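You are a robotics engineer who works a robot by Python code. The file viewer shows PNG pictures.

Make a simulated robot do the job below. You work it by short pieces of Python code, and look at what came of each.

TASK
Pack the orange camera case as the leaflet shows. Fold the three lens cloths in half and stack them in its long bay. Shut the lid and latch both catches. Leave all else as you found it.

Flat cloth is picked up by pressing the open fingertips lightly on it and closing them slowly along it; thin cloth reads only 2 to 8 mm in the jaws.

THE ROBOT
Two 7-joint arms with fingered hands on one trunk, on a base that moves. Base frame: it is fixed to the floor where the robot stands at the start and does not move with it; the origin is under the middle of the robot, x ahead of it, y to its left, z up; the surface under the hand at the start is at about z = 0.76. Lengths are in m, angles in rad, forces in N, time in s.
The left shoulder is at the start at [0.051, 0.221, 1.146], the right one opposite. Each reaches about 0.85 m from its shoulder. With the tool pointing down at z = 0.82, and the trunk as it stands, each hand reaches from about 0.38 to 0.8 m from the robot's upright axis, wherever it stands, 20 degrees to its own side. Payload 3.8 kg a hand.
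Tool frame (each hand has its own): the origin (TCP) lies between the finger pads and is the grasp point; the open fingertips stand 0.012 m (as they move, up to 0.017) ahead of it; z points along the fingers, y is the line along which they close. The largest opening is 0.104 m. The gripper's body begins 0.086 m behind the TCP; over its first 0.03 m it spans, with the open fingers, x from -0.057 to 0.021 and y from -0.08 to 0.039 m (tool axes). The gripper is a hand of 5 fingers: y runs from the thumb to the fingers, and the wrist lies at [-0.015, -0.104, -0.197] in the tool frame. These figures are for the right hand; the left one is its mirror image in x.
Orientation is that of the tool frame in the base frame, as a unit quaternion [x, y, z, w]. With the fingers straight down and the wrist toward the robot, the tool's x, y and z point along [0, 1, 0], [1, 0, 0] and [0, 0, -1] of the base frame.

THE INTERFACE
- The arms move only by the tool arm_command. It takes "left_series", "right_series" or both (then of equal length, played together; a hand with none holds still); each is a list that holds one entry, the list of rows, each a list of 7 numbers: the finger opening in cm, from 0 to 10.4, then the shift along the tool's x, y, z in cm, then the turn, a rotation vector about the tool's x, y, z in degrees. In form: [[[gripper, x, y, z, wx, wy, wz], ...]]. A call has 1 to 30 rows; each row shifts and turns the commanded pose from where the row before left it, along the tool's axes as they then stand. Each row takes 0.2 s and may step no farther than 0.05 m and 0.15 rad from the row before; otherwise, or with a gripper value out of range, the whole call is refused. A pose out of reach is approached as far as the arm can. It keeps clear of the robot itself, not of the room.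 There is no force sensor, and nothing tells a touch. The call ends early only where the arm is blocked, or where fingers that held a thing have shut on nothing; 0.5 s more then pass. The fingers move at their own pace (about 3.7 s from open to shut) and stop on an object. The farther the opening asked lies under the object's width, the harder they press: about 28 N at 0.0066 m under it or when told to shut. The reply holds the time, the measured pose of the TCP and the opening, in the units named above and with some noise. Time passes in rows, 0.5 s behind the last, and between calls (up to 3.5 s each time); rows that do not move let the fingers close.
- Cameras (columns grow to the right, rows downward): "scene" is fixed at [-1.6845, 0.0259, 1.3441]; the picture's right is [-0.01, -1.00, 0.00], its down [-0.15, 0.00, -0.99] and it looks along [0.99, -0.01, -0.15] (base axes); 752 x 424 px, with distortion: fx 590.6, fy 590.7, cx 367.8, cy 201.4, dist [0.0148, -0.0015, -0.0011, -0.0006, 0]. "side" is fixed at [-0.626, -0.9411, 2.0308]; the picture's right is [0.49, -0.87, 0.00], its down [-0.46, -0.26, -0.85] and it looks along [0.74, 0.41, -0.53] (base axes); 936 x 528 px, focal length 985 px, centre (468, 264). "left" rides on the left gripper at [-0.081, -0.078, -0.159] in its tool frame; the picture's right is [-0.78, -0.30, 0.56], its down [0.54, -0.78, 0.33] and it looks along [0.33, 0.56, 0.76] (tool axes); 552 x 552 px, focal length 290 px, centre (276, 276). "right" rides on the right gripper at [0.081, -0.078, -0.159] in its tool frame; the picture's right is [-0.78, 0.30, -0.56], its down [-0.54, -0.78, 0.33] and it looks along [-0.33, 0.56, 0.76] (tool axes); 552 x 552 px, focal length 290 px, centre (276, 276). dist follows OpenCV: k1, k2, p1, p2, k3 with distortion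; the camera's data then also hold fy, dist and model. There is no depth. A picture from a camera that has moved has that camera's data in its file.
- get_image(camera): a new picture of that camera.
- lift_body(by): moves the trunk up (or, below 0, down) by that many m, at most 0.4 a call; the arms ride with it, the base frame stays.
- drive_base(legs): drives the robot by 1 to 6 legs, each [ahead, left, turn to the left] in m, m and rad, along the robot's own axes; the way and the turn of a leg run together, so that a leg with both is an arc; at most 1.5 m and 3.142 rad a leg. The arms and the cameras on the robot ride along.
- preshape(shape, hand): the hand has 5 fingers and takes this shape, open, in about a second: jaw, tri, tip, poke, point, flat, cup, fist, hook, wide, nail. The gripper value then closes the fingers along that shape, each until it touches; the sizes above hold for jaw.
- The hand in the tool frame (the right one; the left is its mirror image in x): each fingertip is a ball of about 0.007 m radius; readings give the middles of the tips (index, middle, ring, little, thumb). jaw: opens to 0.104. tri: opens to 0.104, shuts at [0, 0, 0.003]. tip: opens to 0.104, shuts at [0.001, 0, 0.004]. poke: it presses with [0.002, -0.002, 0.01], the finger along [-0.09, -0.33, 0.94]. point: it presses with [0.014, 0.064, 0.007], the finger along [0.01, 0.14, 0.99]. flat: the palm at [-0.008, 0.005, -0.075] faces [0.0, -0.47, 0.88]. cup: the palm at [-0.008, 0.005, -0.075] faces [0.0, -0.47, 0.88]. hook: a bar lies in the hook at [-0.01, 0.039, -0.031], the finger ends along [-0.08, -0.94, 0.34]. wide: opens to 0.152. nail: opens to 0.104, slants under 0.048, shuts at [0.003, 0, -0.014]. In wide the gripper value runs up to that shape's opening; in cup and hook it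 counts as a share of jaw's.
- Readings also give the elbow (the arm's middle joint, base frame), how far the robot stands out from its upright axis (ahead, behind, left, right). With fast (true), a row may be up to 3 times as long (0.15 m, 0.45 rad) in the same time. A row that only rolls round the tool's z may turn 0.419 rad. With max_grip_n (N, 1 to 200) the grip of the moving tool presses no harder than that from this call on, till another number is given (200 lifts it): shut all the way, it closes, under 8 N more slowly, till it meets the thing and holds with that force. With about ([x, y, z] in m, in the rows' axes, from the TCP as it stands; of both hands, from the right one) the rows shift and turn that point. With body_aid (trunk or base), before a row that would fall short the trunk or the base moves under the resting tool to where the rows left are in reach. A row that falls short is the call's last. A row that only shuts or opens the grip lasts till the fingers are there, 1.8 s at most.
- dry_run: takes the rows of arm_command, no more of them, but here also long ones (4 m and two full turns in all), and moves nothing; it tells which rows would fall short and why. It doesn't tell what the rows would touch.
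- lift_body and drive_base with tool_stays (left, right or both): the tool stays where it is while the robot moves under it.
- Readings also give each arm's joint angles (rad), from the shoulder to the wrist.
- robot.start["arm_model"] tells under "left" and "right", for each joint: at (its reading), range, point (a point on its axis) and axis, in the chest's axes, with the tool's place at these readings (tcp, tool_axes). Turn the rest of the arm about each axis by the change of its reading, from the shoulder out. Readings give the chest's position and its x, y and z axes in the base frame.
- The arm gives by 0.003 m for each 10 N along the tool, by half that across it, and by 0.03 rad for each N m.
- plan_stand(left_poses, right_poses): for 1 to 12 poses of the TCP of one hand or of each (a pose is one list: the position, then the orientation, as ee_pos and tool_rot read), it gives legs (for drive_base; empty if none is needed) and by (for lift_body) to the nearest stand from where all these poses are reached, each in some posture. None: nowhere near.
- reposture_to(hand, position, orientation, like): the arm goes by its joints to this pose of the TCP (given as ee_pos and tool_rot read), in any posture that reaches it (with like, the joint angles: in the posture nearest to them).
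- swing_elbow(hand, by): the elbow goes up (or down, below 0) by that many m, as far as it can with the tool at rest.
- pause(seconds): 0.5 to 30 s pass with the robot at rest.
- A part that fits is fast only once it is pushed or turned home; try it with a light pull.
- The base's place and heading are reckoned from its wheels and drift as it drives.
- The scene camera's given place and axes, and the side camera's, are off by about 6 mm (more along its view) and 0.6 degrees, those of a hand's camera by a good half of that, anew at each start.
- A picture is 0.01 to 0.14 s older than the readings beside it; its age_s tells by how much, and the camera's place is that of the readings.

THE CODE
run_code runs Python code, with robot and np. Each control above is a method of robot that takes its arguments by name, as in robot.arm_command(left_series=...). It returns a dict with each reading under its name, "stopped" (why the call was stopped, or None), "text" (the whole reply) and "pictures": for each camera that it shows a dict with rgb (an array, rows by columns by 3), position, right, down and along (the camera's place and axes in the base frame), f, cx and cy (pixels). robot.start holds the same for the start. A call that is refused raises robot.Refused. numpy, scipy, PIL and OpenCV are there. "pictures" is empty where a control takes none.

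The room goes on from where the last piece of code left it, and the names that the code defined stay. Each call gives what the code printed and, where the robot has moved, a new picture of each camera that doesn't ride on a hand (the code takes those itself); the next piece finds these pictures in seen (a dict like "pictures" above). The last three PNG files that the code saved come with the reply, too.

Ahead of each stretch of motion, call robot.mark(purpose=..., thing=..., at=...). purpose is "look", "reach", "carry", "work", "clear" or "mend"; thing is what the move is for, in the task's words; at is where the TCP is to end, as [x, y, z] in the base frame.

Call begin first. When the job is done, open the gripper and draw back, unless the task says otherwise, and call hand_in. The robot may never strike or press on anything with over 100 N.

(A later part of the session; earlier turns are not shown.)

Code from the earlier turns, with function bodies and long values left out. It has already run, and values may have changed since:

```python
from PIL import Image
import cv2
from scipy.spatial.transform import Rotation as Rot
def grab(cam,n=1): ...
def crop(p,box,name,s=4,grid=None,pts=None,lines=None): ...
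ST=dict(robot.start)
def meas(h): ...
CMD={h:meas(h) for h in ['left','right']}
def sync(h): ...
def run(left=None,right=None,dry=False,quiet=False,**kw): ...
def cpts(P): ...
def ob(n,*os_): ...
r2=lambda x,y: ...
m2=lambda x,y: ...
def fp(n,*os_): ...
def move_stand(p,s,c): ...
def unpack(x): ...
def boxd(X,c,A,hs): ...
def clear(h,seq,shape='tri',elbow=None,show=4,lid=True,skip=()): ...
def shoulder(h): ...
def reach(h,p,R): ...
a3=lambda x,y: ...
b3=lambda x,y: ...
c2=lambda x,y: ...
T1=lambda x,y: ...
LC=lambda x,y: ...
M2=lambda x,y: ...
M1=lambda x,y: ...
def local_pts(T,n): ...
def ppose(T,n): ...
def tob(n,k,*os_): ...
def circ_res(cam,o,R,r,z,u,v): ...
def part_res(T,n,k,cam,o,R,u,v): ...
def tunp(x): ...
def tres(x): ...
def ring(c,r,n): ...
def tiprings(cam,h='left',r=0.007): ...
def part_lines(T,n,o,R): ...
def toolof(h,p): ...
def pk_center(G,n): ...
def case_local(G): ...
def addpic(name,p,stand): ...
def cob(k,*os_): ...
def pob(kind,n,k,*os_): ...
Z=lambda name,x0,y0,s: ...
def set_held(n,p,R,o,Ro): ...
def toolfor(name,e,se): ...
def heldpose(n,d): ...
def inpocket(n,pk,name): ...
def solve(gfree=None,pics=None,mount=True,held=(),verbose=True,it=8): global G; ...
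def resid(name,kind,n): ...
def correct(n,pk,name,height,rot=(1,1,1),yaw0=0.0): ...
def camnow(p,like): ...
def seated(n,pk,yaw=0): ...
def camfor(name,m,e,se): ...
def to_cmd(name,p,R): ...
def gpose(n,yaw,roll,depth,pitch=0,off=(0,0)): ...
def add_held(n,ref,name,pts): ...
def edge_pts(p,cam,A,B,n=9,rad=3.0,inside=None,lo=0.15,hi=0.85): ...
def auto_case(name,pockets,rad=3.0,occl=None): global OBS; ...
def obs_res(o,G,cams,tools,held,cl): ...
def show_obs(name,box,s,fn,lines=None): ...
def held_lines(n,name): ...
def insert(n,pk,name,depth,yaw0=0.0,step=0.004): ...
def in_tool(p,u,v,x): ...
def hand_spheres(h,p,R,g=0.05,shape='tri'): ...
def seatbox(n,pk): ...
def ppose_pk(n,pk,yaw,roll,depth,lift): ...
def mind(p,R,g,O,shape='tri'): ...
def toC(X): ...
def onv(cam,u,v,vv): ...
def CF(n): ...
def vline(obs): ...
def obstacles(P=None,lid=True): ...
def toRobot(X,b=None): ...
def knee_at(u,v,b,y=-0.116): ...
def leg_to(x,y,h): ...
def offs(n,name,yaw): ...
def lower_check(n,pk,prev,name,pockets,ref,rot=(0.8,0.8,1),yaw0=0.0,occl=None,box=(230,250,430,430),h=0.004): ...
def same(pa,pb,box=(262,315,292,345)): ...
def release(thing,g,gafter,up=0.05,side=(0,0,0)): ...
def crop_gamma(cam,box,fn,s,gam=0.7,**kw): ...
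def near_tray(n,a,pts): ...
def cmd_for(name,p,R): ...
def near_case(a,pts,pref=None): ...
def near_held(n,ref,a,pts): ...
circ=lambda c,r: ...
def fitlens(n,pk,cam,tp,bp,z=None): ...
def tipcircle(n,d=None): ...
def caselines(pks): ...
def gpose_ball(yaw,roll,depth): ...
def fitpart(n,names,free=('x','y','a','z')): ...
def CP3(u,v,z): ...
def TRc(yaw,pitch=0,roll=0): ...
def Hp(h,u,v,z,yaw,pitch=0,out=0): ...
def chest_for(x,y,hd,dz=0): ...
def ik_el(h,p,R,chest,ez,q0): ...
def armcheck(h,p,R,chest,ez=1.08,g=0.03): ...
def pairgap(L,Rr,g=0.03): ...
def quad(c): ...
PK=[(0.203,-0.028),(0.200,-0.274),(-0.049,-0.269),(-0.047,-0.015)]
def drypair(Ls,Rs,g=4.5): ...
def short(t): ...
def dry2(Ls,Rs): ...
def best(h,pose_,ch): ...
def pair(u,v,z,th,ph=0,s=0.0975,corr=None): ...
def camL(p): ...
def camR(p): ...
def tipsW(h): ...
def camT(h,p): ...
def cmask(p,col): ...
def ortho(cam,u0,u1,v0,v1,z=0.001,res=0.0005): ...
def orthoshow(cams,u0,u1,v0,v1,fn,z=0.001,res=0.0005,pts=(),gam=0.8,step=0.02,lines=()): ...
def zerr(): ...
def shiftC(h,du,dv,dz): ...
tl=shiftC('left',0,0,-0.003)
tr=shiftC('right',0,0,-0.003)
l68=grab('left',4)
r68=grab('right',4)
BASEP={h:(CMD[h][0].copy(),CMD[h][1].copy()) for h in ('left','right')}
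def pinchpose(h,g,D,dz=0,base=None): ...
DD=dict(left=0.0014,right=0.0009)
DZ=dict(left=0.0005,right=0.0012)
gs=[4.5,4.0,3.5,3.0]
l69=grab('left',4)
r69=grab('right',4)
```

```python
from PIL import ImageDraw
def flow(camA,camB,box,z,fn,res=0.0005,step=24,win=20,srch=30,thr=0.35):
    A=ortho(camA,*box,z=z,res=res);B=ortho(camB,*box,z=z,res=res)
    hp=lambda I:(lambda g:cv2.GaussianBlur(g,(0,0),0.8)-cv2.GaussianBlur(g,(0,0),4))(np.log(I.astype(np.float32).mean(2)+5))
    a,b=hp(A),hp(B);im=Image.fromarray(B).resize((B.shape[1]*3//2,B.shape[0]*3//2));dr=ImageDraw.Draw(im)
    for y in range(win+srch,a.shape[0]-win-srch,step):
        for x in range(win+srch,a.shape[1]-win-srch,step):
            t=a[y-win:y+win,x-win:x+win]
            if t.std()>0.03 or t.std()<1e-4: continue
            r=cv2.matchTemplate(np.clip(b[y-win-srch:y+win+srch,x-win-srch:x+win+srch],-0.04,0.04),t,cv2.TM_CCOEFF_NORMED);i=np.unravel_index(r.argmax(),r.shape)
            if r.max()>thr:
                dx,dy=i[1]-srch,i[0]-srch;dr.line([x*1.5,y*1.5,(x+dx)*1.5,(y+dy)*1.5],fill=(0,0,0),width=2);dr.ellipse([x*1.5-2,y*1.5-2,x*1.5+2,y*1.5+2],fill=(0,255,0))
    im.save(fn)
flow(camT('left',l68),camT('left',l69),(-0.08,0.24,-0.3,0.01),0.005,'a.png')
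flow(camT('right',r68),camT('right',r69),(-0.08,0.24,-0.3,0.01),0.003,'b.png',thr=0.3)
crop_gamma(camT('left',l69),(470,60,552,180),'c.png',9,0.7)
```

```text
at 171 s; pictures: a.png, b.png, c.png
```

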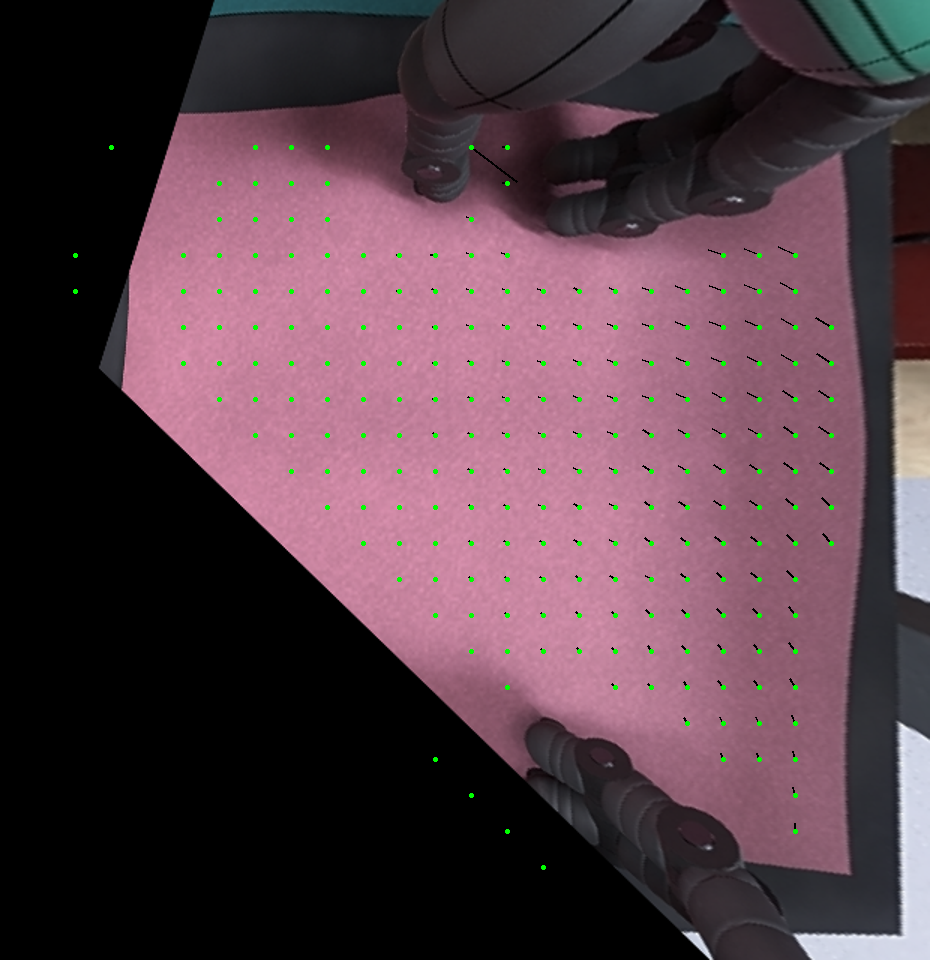

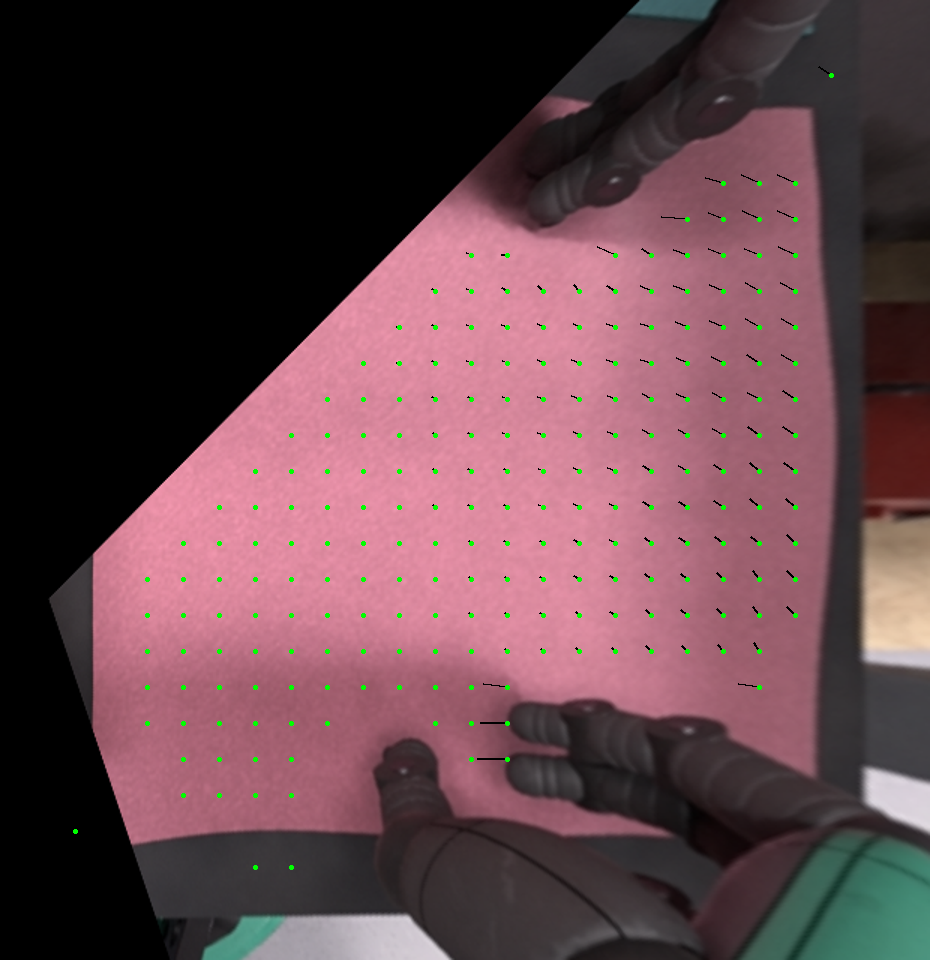

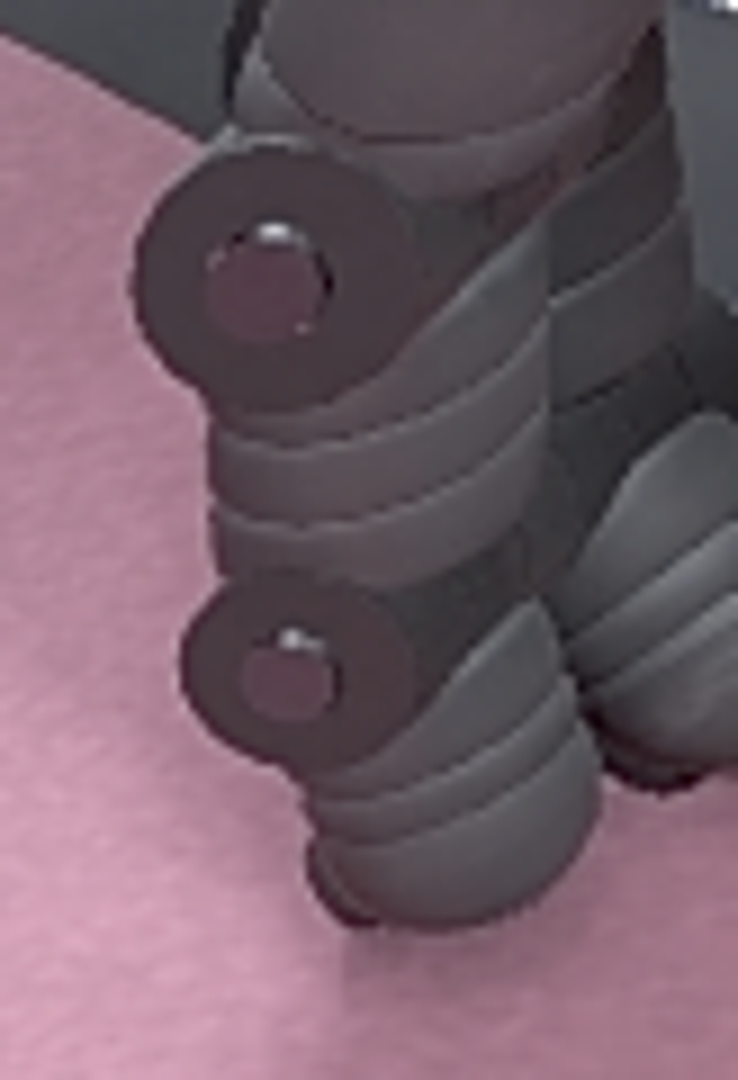

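```python
def rerr(): return {h:np.degrees(Rot.from_matrix(CMD[h][1].T@meas(h)[1]).as_rotvec()).round(2).tolist() for h in ('left','right')}
def tilt(h,deg,dz,base=None,dv=0):
    p,R=(base or BASEP)[h];Rn=R@Rot.from_euler('x',-deg,degrees=True).as_matrix();c=np.array([0,0,0.0035]);return p+R@c-Rn@c+[0,0,dz]+R[:,1]*dv,Rn
robot.mark(purpose='mend',thing='pink lens cloth',at=BASEP['left'][0].tolist())
up=lambda h:tilt(h,1.6,0.012)+(10.4,)
run([up('left')[:2]+(2.7,),up('left'),up('left')]+[up('left')]*2,[up('right')[:2]+(2.4,),up('right'),up('right')]+[up('right')]*2,max_grip_n=20)
print(zerr(),rerr(),ST['left_fingertips'],ST['right_fingertips'])
l70=grab('left',4);r70=grab('right',4)
crop_gamma(camT('left',l70),(0,0,552,552),'a.png',1.8,0.9)
crop_gamma(camT('right',r70),(0,0,552,552),'b.png',1.8,1.0)
```

```text
NOTE ["left joints allow a turn about the tool's z of: [0.873, -2.793]", "right joints allow a turn about the tool's z of: [0.349, -2.269]"]
left pos [ 0.7128 -0.1085  0.7824] ypr [-101.6    1.4   -7.2] err [-0.2 -0.3 -0.3] [ 0.1 -0.2 -0.1] grip 0.0979 q [ 1.02  0.43 -1.18  1.27  1.46 -0.95 -0.61] elbow [0.662, 0.296, 1.0231]
right pos [ 0.5251 -0.0786  0.7795] ypr [-88.1   1.5   5.4] err [-0.2 -0.4 -0.3] [ 0.1 -0.1  0.1] grip 0.1037 q [ 1.39  0.38 -2.01  2.05  0.77 -1.86  2.85] elbow [0.3738, -0.2551, 1.0922]
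t 173.8 base [0.2694, 0.1623, -0.548] chest [0.2701, 0.1626, 1.1879] stopped None
{'left': np.float64(-0.3), 'right': np.float64(-0.3)} {'left': [0.15, -0.23, -0.08], 'right': [0.12, -0.14, 0.09]} [[-0.01, 0.06, 0.003], [0.0081, 0.0585, 0.0049], [0.0249, -0.0065, -0.0544], [0.0373, -0.0083, -0.0613], [-0.0002, -0.0606, 0.0009]] [[0.0086, 0.0594, 0.0023], [-0.008, 0.0587, 0.0039], [-0.0247, -0.0077, -0.0551], [-0.0351, -0.0076, -0.0617], [-0.0005, -0.0589, 0.0016]]
at 177 s; pictures: scene, side, a.png, b.png
```

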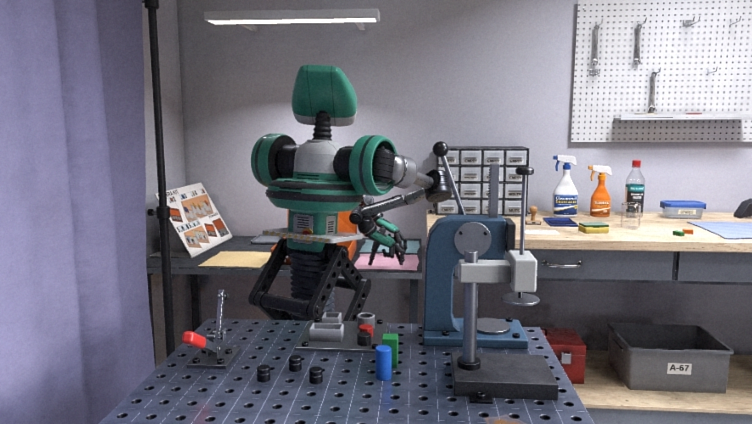

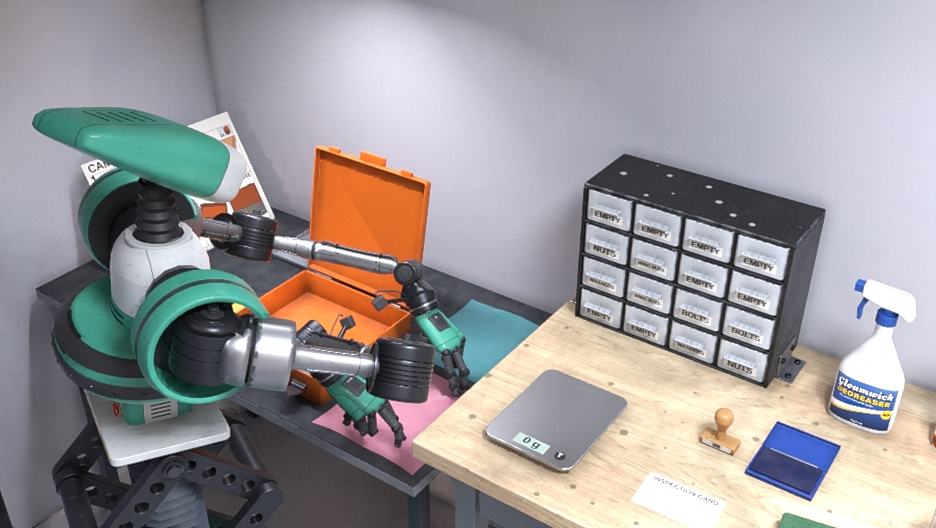

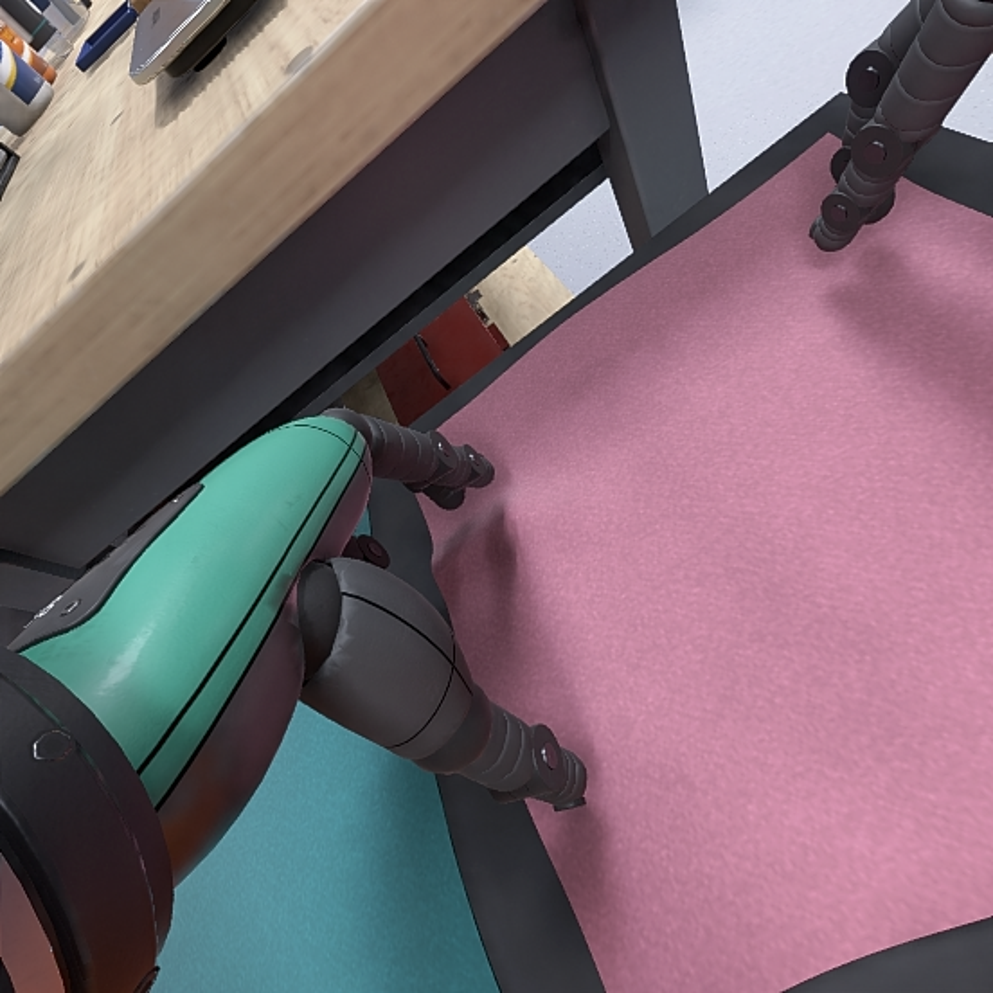

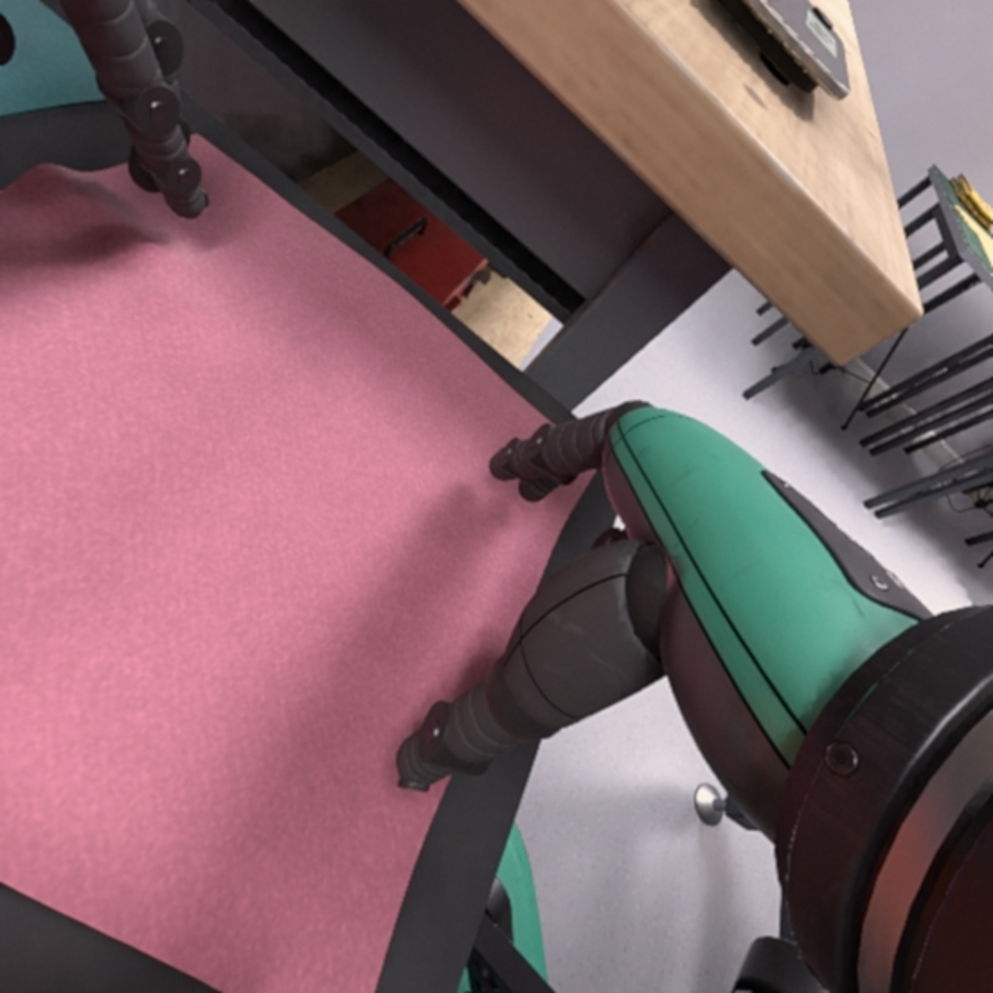

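```python
robot.mark(purpose='work',thing='pink lens cloth',at=BASEP['left'][0].tolist())
dzs=dict(left=0.0008,right=0.002)
run([tilt('left',1.6,0.005)+(10.4,),tilt('left',1.6,dzs['left'])+(10.4,)],[tilt('right',1.6,0.006)+(10.4,),tilt('right',1.6,dzs['right'])+(10.4,)])
print(zerr(),rerr(),ST['left_fingertips'],ST['right_fingertips'])
l71=grab('left',4);r71=grab('right',4)
crop_gamma(camT('left',l71),(200,220,380,480),'a.png',4,0.9)
crop_gamma(camT('right',r71),(172,220,352,480),'b.png',4,1.0)
```

```text
NOTE ["left joints allow a turn about the tool's z of: [0.873, -2.793]", "right joints allow a turn about the tool's z of: [0.349, -2.269]"]
left pos [ 0.713  -0.1087  0.7715] ypr [-101.6    1.4   -7.2] err [ 0.  -0.5 -0. ] [ 0.1 -0.2 -0.1] grip 0.0979 q [ 1.    0.42 -1.18  1.24  1.46 -0.94 -0.64] elbow [0.6591, 0.294, 1.02]
right pos [ 0.5256 -0.0786  0.7697] ypr [-88.1   1.5   5.4] err [ 0.3 -0.4 -0.1] [ 0.1 -0.1  0.1] grip 0.1037 q [ 1.37  0.37 -2.02  2.02  0.75 -1.84  2.85] elbow [0.3739, -0.253, 1.087]
t 178.4 base [0.2695, 0.1623, -0.548] chest [0.2701, 0.1626, 1.1879] stopped None
{'left': np.float64(-0.0), 'right': np.float64(-0.1)} {'left': [0.15, -0.23, -0.08], 'right': [0.12, -0.14, 0.09]} [[-0.01, 0.06, 0.003], [0.0079, 0.0589, 0.0044], [0.0249, -0.0065, -0.0544], [0.0373, -0.0083, -0.0613], [-0.0002, -0.0606, 0.0009]] [[0.0086, 0.0594, 0.0023], [-0.008, 0.0587, 0.0039], [-0.0247, -0.0077, -0.0551], [-0.0351, -0.0076, -0.0617], [-0.0005, -0.0589, 0.0016]]
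at 182 s; pictures: scene, side, a.png, b.png
```

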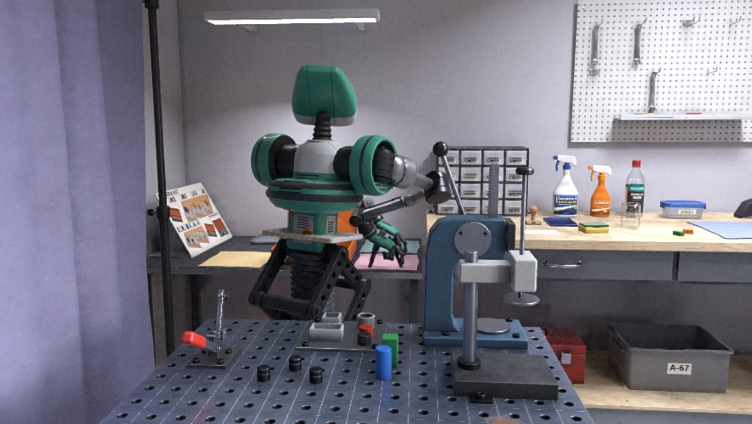

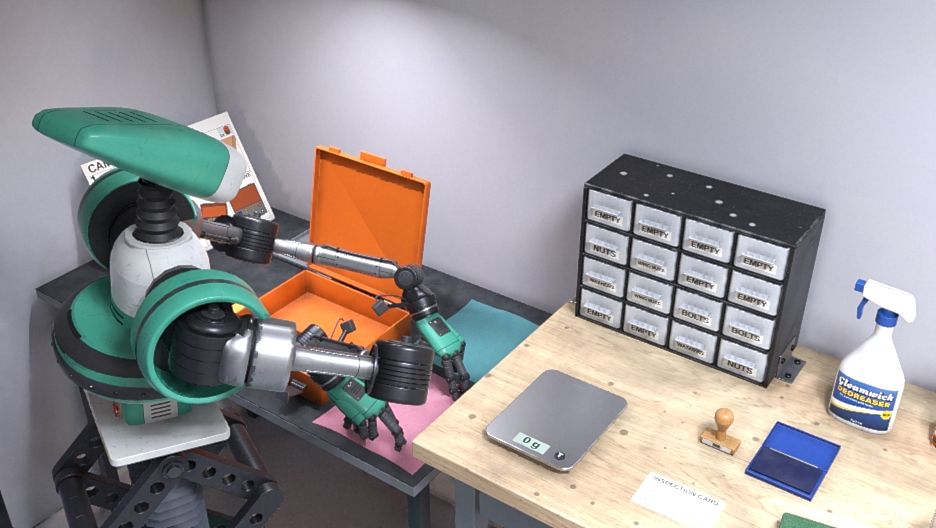

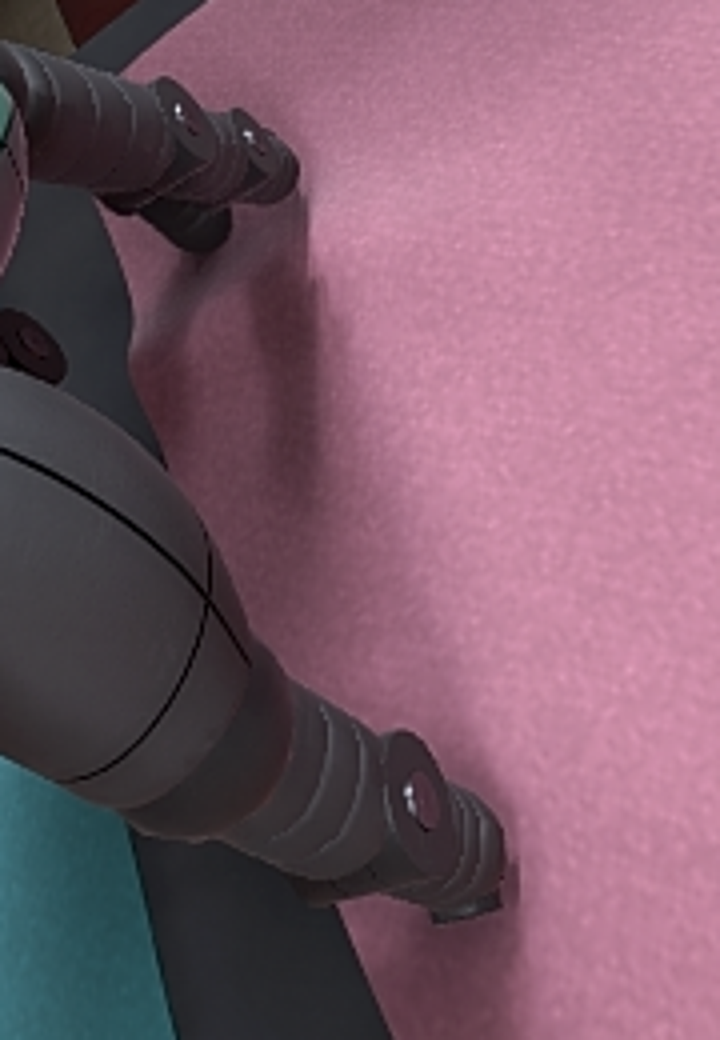

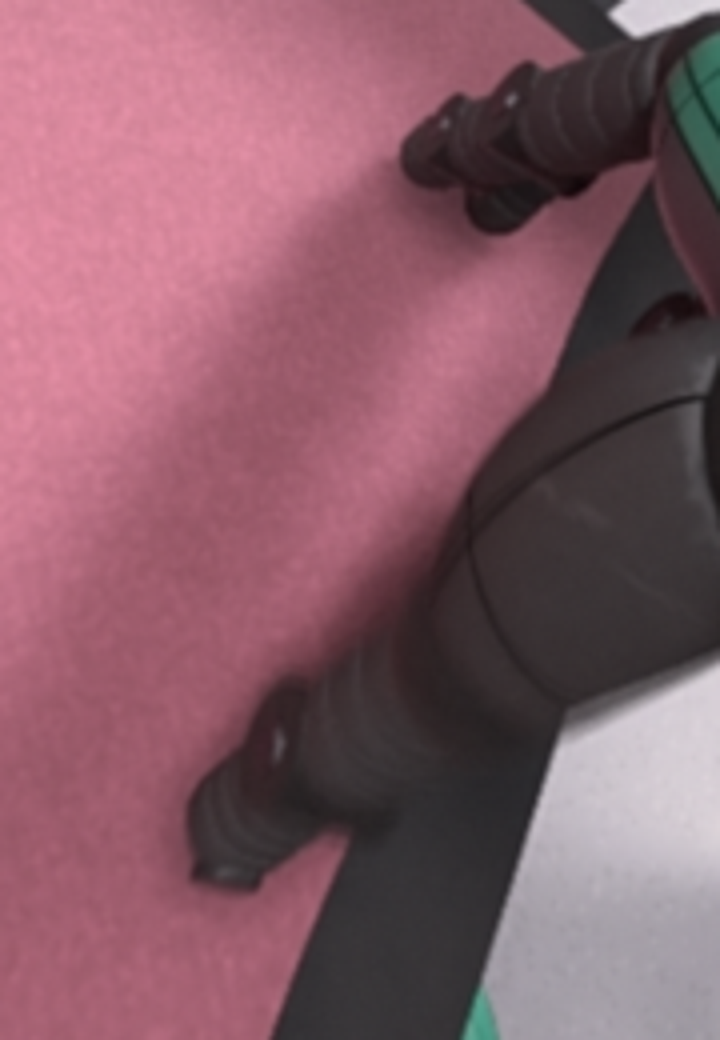

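```python
dzs=dict(left=-0.0002,right=0.0005)
gs=[10.4,9.9,9.4,8.9,8.4]
r=run([tilt('left',1.6,dzs['left'])+(g,) for g in gs],[tilt('right',1.6,dzs['right'])+(g,) for g in gs])
print(zerr(),rerr(),ST['left_fingertips'],ST['right_fingertips'])
l72=grab('left',4);r72=grab('right',4)
flow(camT('left',l71),camT('left',l72),(-0.08,0.24,-0.3,0.01),0.005,'a.png')
flow(camT('right',r71),camT('right',r72),(-0.08,0.24,-0.3,0.01),0.003,'b.png',thr=0.3)
crop_gamma(camT('right',r72),(0,0,552,552),'c.png',1.8,1.0)
```

```text
NOTE ["left joints allow a turn about the tool's z of: [0.698, -2.793]", "right joints allow a turn about the tool's z of: [0.349, -2.269]"]
left pos [ 0.7126 -0.1088  0.7712] ypr [-101.7    1.6   -7. ] err [-0.4 -0.6  0.7] [-0.   0.   0.1] grip 0.0853 q [ 1.    0.42 -1.18  1.24  1.46 -0.93 -0.64] elbow [0.659, 0.2939, 1.0189]
right pos [ 0.5257 -0.077   0.7712] ypr [-88.    0.9   5.5] err [0.4 1.2 2.9] [ 0.7 -0.  -0. ] grip 0.0649 q [ 1.37  0.37 -2.01  2.03  0.75 -1.84  2.85] elbow [0.373, -0.254, 1.0871]
t 185.9 base [0.2694, 0.1623, -0.548] chest [0.2696, 0.163, 1.1879] stopped None
{'left': np.float64(0.7), 'right': np.float64(2.9)} {'left': [-0.05, 0.02, 0.05], 'right': [0.7, -0.01, -0.0]} [[-0.0079, 0.0477, 0.0037], [0.0094, 0.0478, 0.0044], [0.0246, -0.0069, -0.059], [0.0361, -0.0077, -0.0643], [0.0002, -0.0485, 0.0034]] [[0.0082, 0.0373, 0.0045], [-0.0091, 0.0378, 0.0043], [-0.0256, -0.0034, -0.0651], [-0.0375, -0.005, -0.0701], [-0.0004, -0.0358, 0.0047]]
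at 186 s; pictures: scene, side, a.png, b.png, c.png
```

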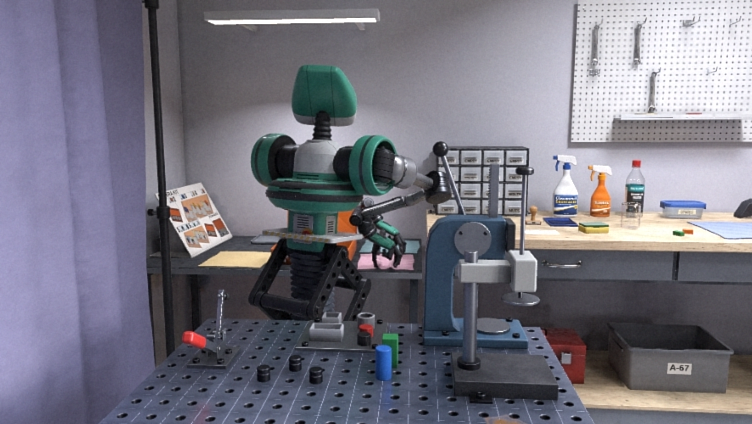

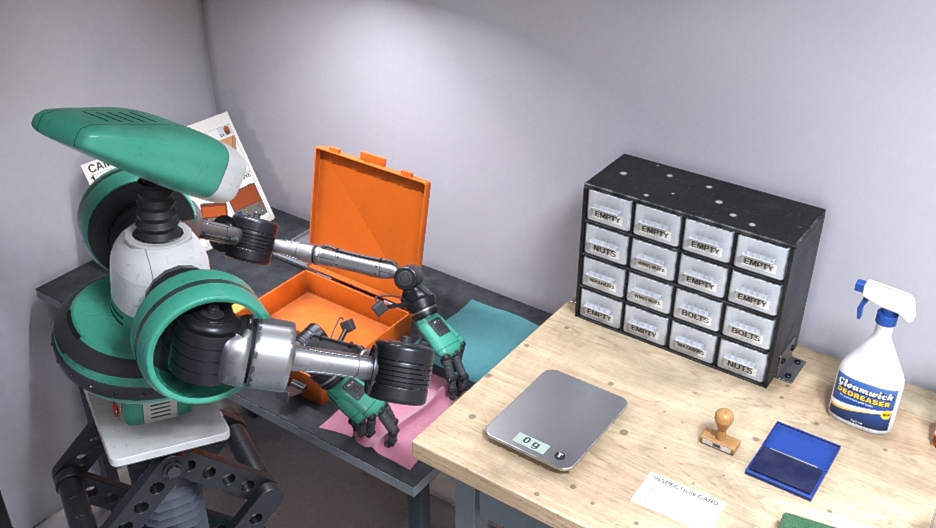

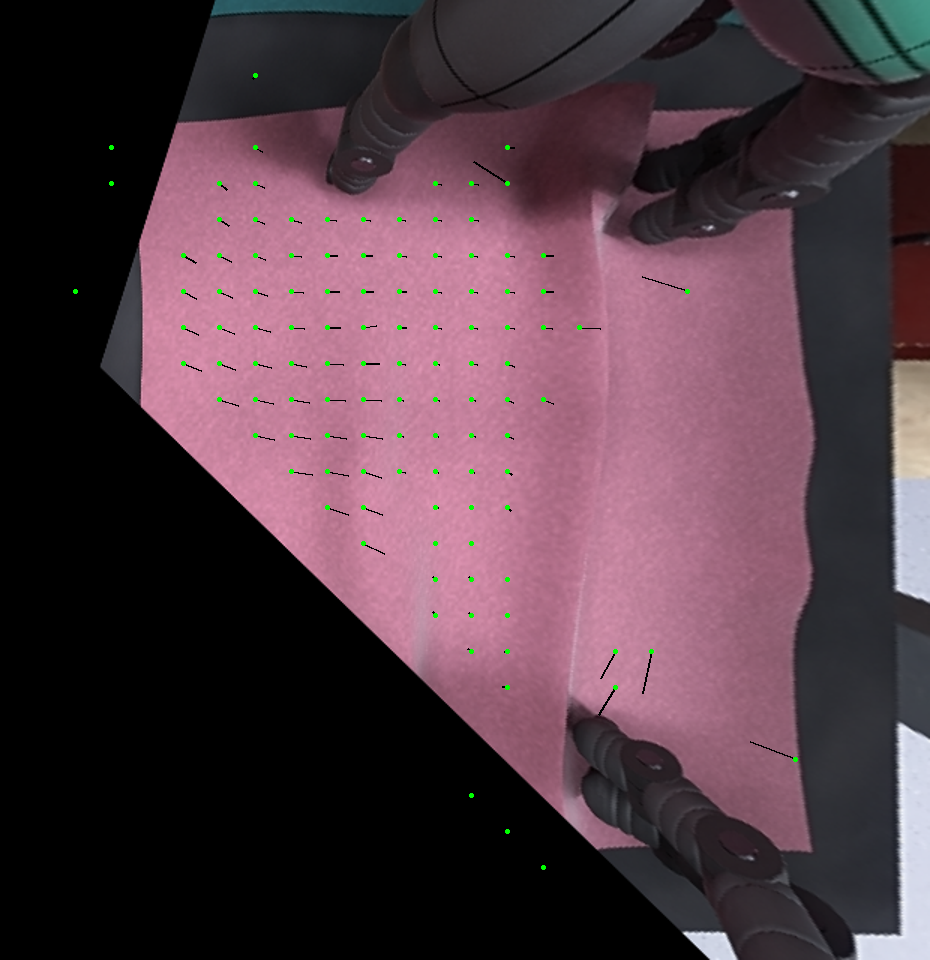

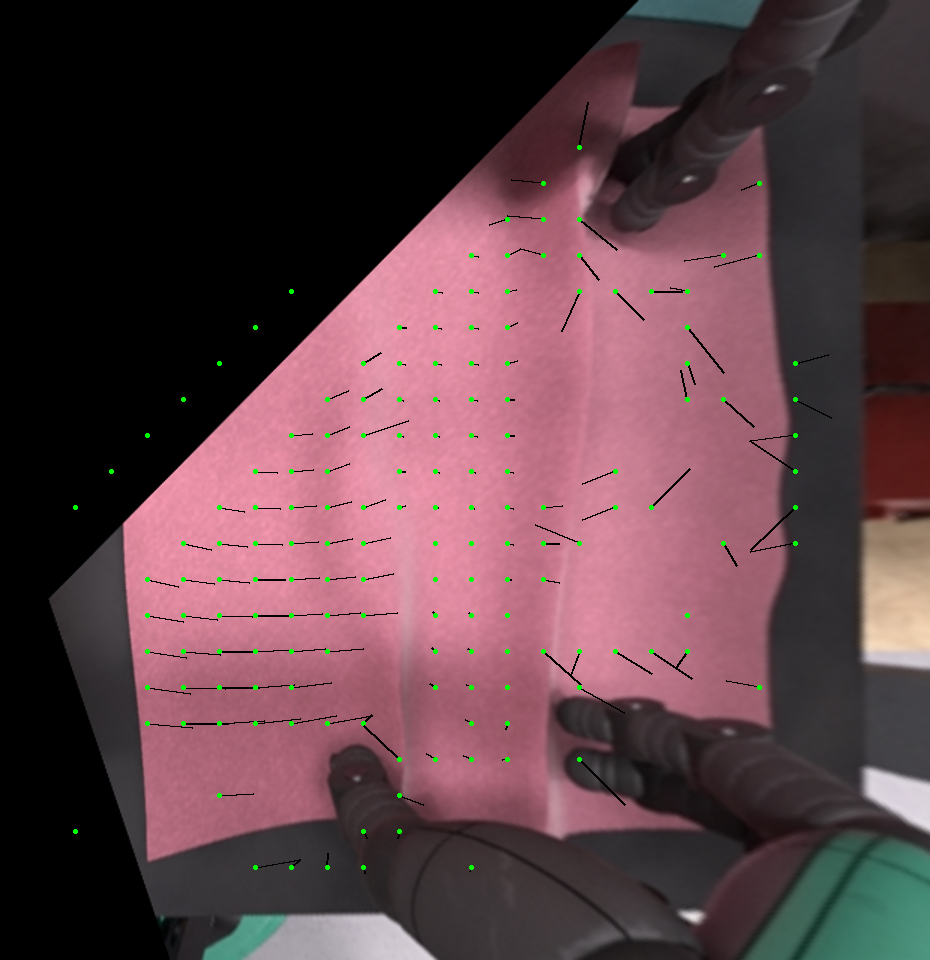

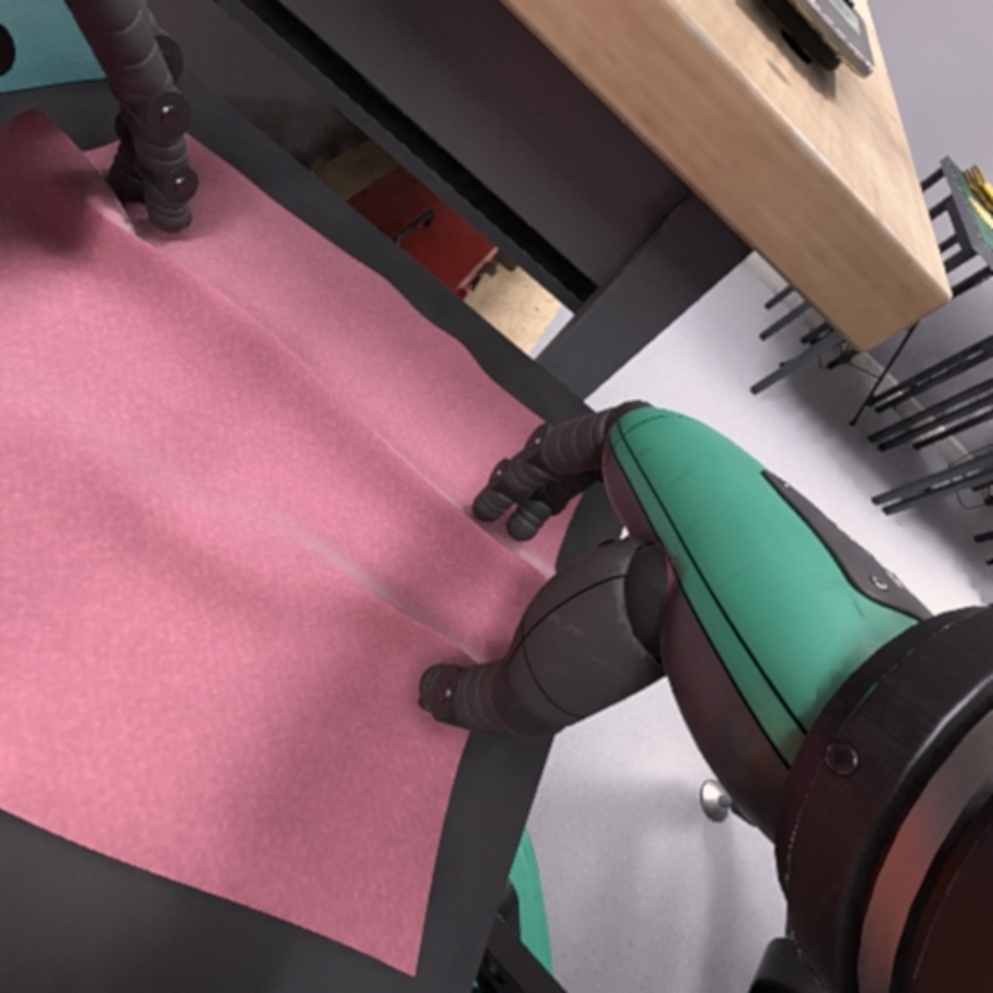

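```python
l73=grab('left',8);r73=grab('right',8)
crop_gamma(camT('left',l73),(200,100,552,480),'a.png',3,1.2)
crop_gamma(camT('right',r73),(0,40,352,420),'b.png',3,1.3)
crop(seen['side'],(300,350,480,490),'c.png',6)
```

```text
at 186 s; pictures: a.png, b.png, c.png
```

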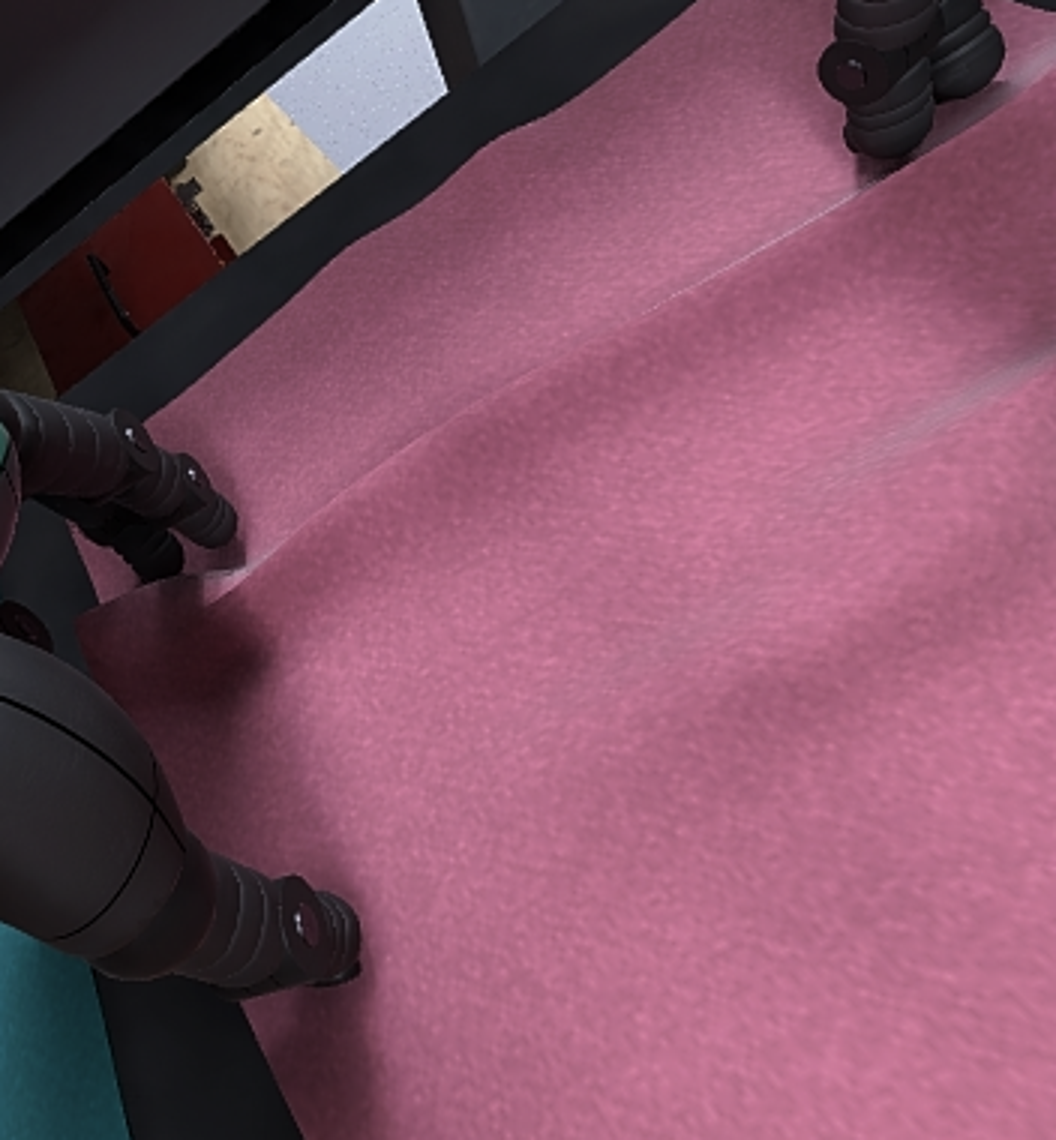

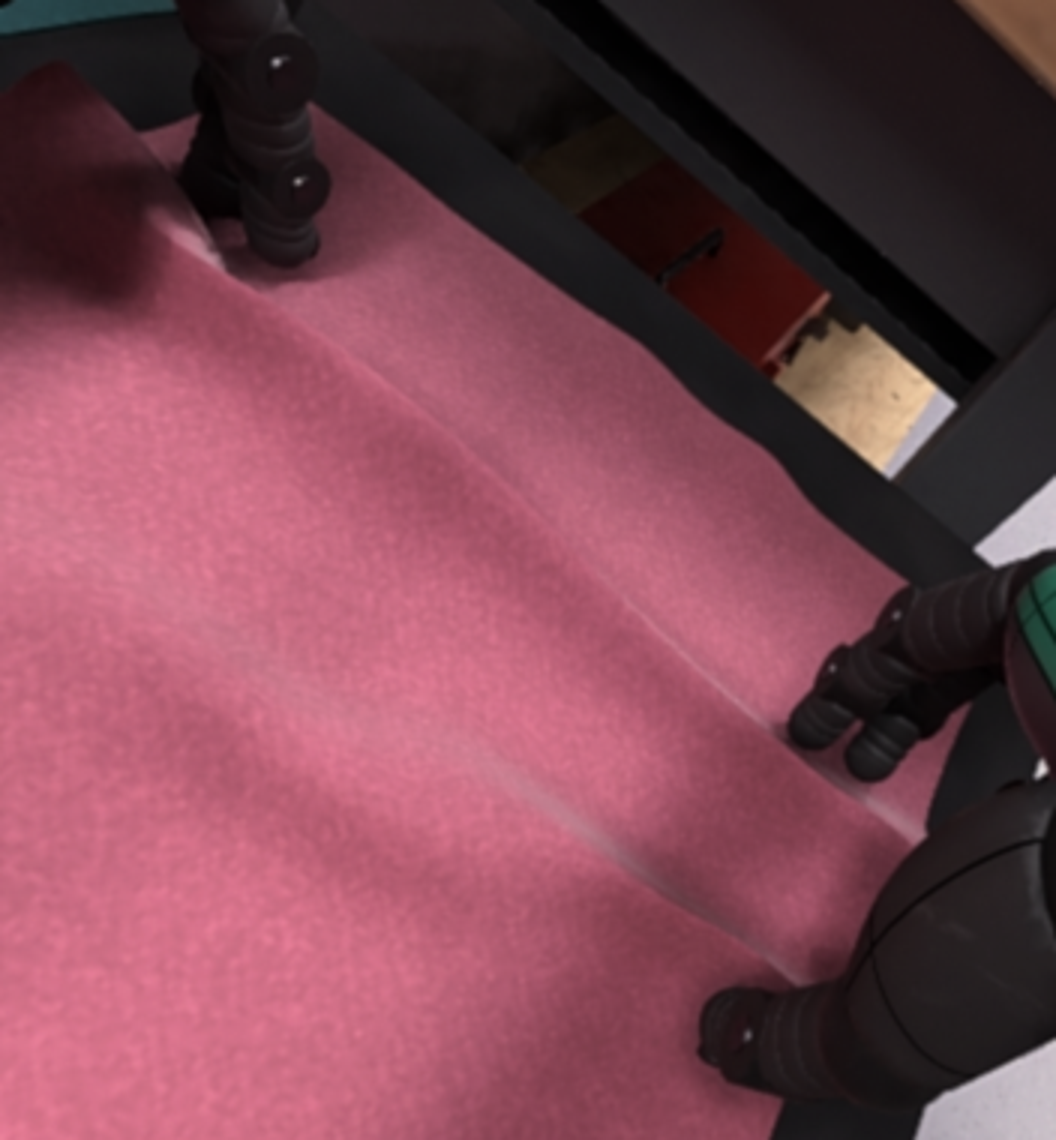

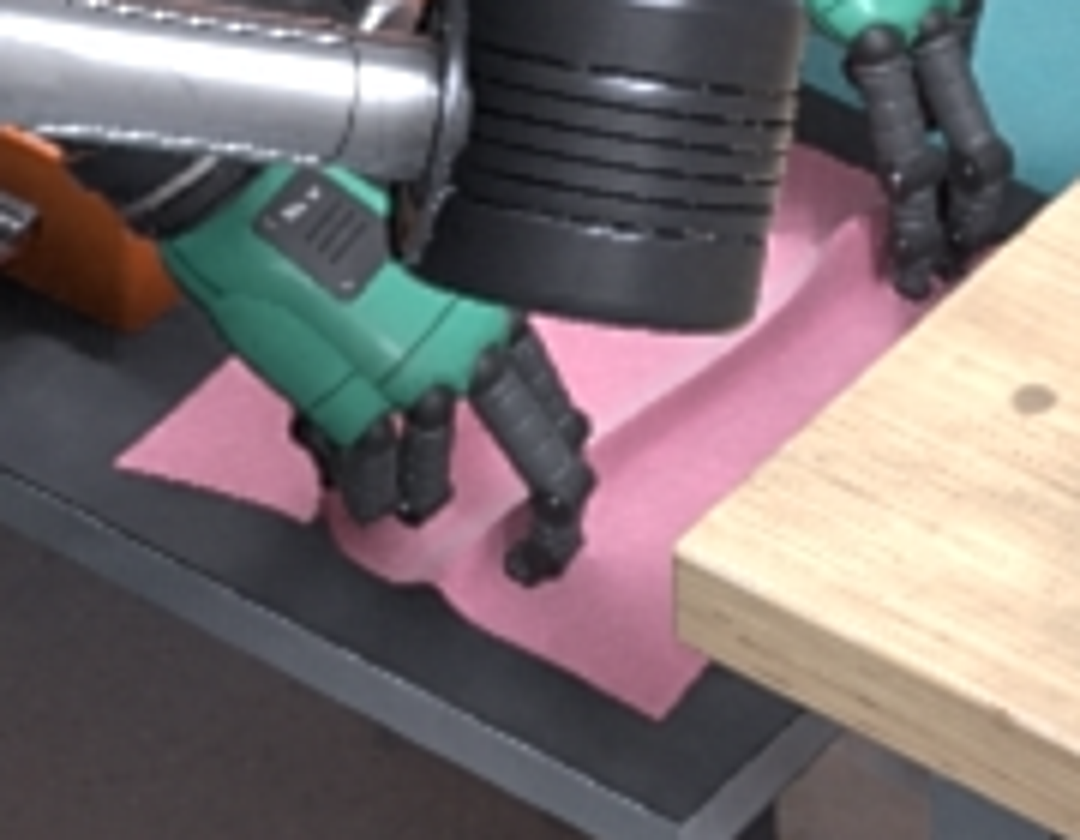

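```python
robot.mark(purpose='mend',thing='pink lens cloth',at=BASEP['left'][0].tolist())
N=9
gl=np.minimum(8.5+0.5*np.arange(1,N+1),10.4);gr=np.minimum(6.5+0.5*np.arange(1,N+1),10.4);sl=np.r_[0,0,0,0.002,0.004,0.006,0.008,0.009,0.009]
r=run([tilt('left',1.6,-0.0005,dv=s)+(g,) for g,s in zip(gl,sl)],[tilt('right',1.4,0.0007)+(g,) for g in gr])
print(zerr(),rerr(),ST['left_fingertips'],ST['right_fingertips'])
l74=grab('left',4);r74=grab('right',4)
orthoshow([camT('left',l74),camT('right',r74)],-0.08,0.24,-0.3,0.01,'a.png',z=0.004,gam=1.0,pts=[toC(t) for t in tipsW('left')+tipsW('right')])
crop_gamma(camT('right',r74),(0,0,552,552),'b.png',1.8,1.1)
```

```text
NOTE ["left joints allow a turn about the tool's z of: [0.698, -2.793]", "right joints allow a turn about the tool's z of: [0.349, -2.269]"]
left pos [ 0.7115 -0.1171  0.7702] ypr [-101.7    1.8   -7. ] err [ 0.4 -0.1 -0. ] [-0.2  0.   0.1] grip 0.0989 q [ 1.    0.39 -1.18  1.21  1.46 -0.93 -0.65] elbow [0.6569, 0.286, 1.0181]
right pos [ 0.5254 -0.0782  0.7694] ypr [-88.1   1.5   5.4] err [0.1 0.  0.9] [-0.1 -0.1  0.1] grip 0.0986 q [ 1.37  0.37 -2.02  2.02  0.75 -1.84  2.85] elbow [0.374, -0.2531, 1.086]
t 189.7 base [0.2694, 0.1624, -0.548] chest [0.2699, 0.1628, 1.1879] stopped None
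{'left': np.float64(-0.0), 'right': np.float64(0.9)} {'left': [-0.16, 0.04, 0.06], 'right': [-0.08, -0.14, 0.09]} [[-0.0092, 0.0591, 0.0033], [0.0093, 0.0591, 0.0039], [0.0244, -0.0068, -0.0544], [0.0358, -0.008, -0.062], [0.0001, -0.0603, 0.0016]] [[0.0081, 0.0585, 0.0027], [-0.0094, 0.0585, 0.0045], [-0.0249, -0.007, -0.0549], [-0.0361, -0.0074, -0.0619], [0.0, -0.0604, 0.0007]]
at 190 s; pictures: scene, side, a.png, b.png
```

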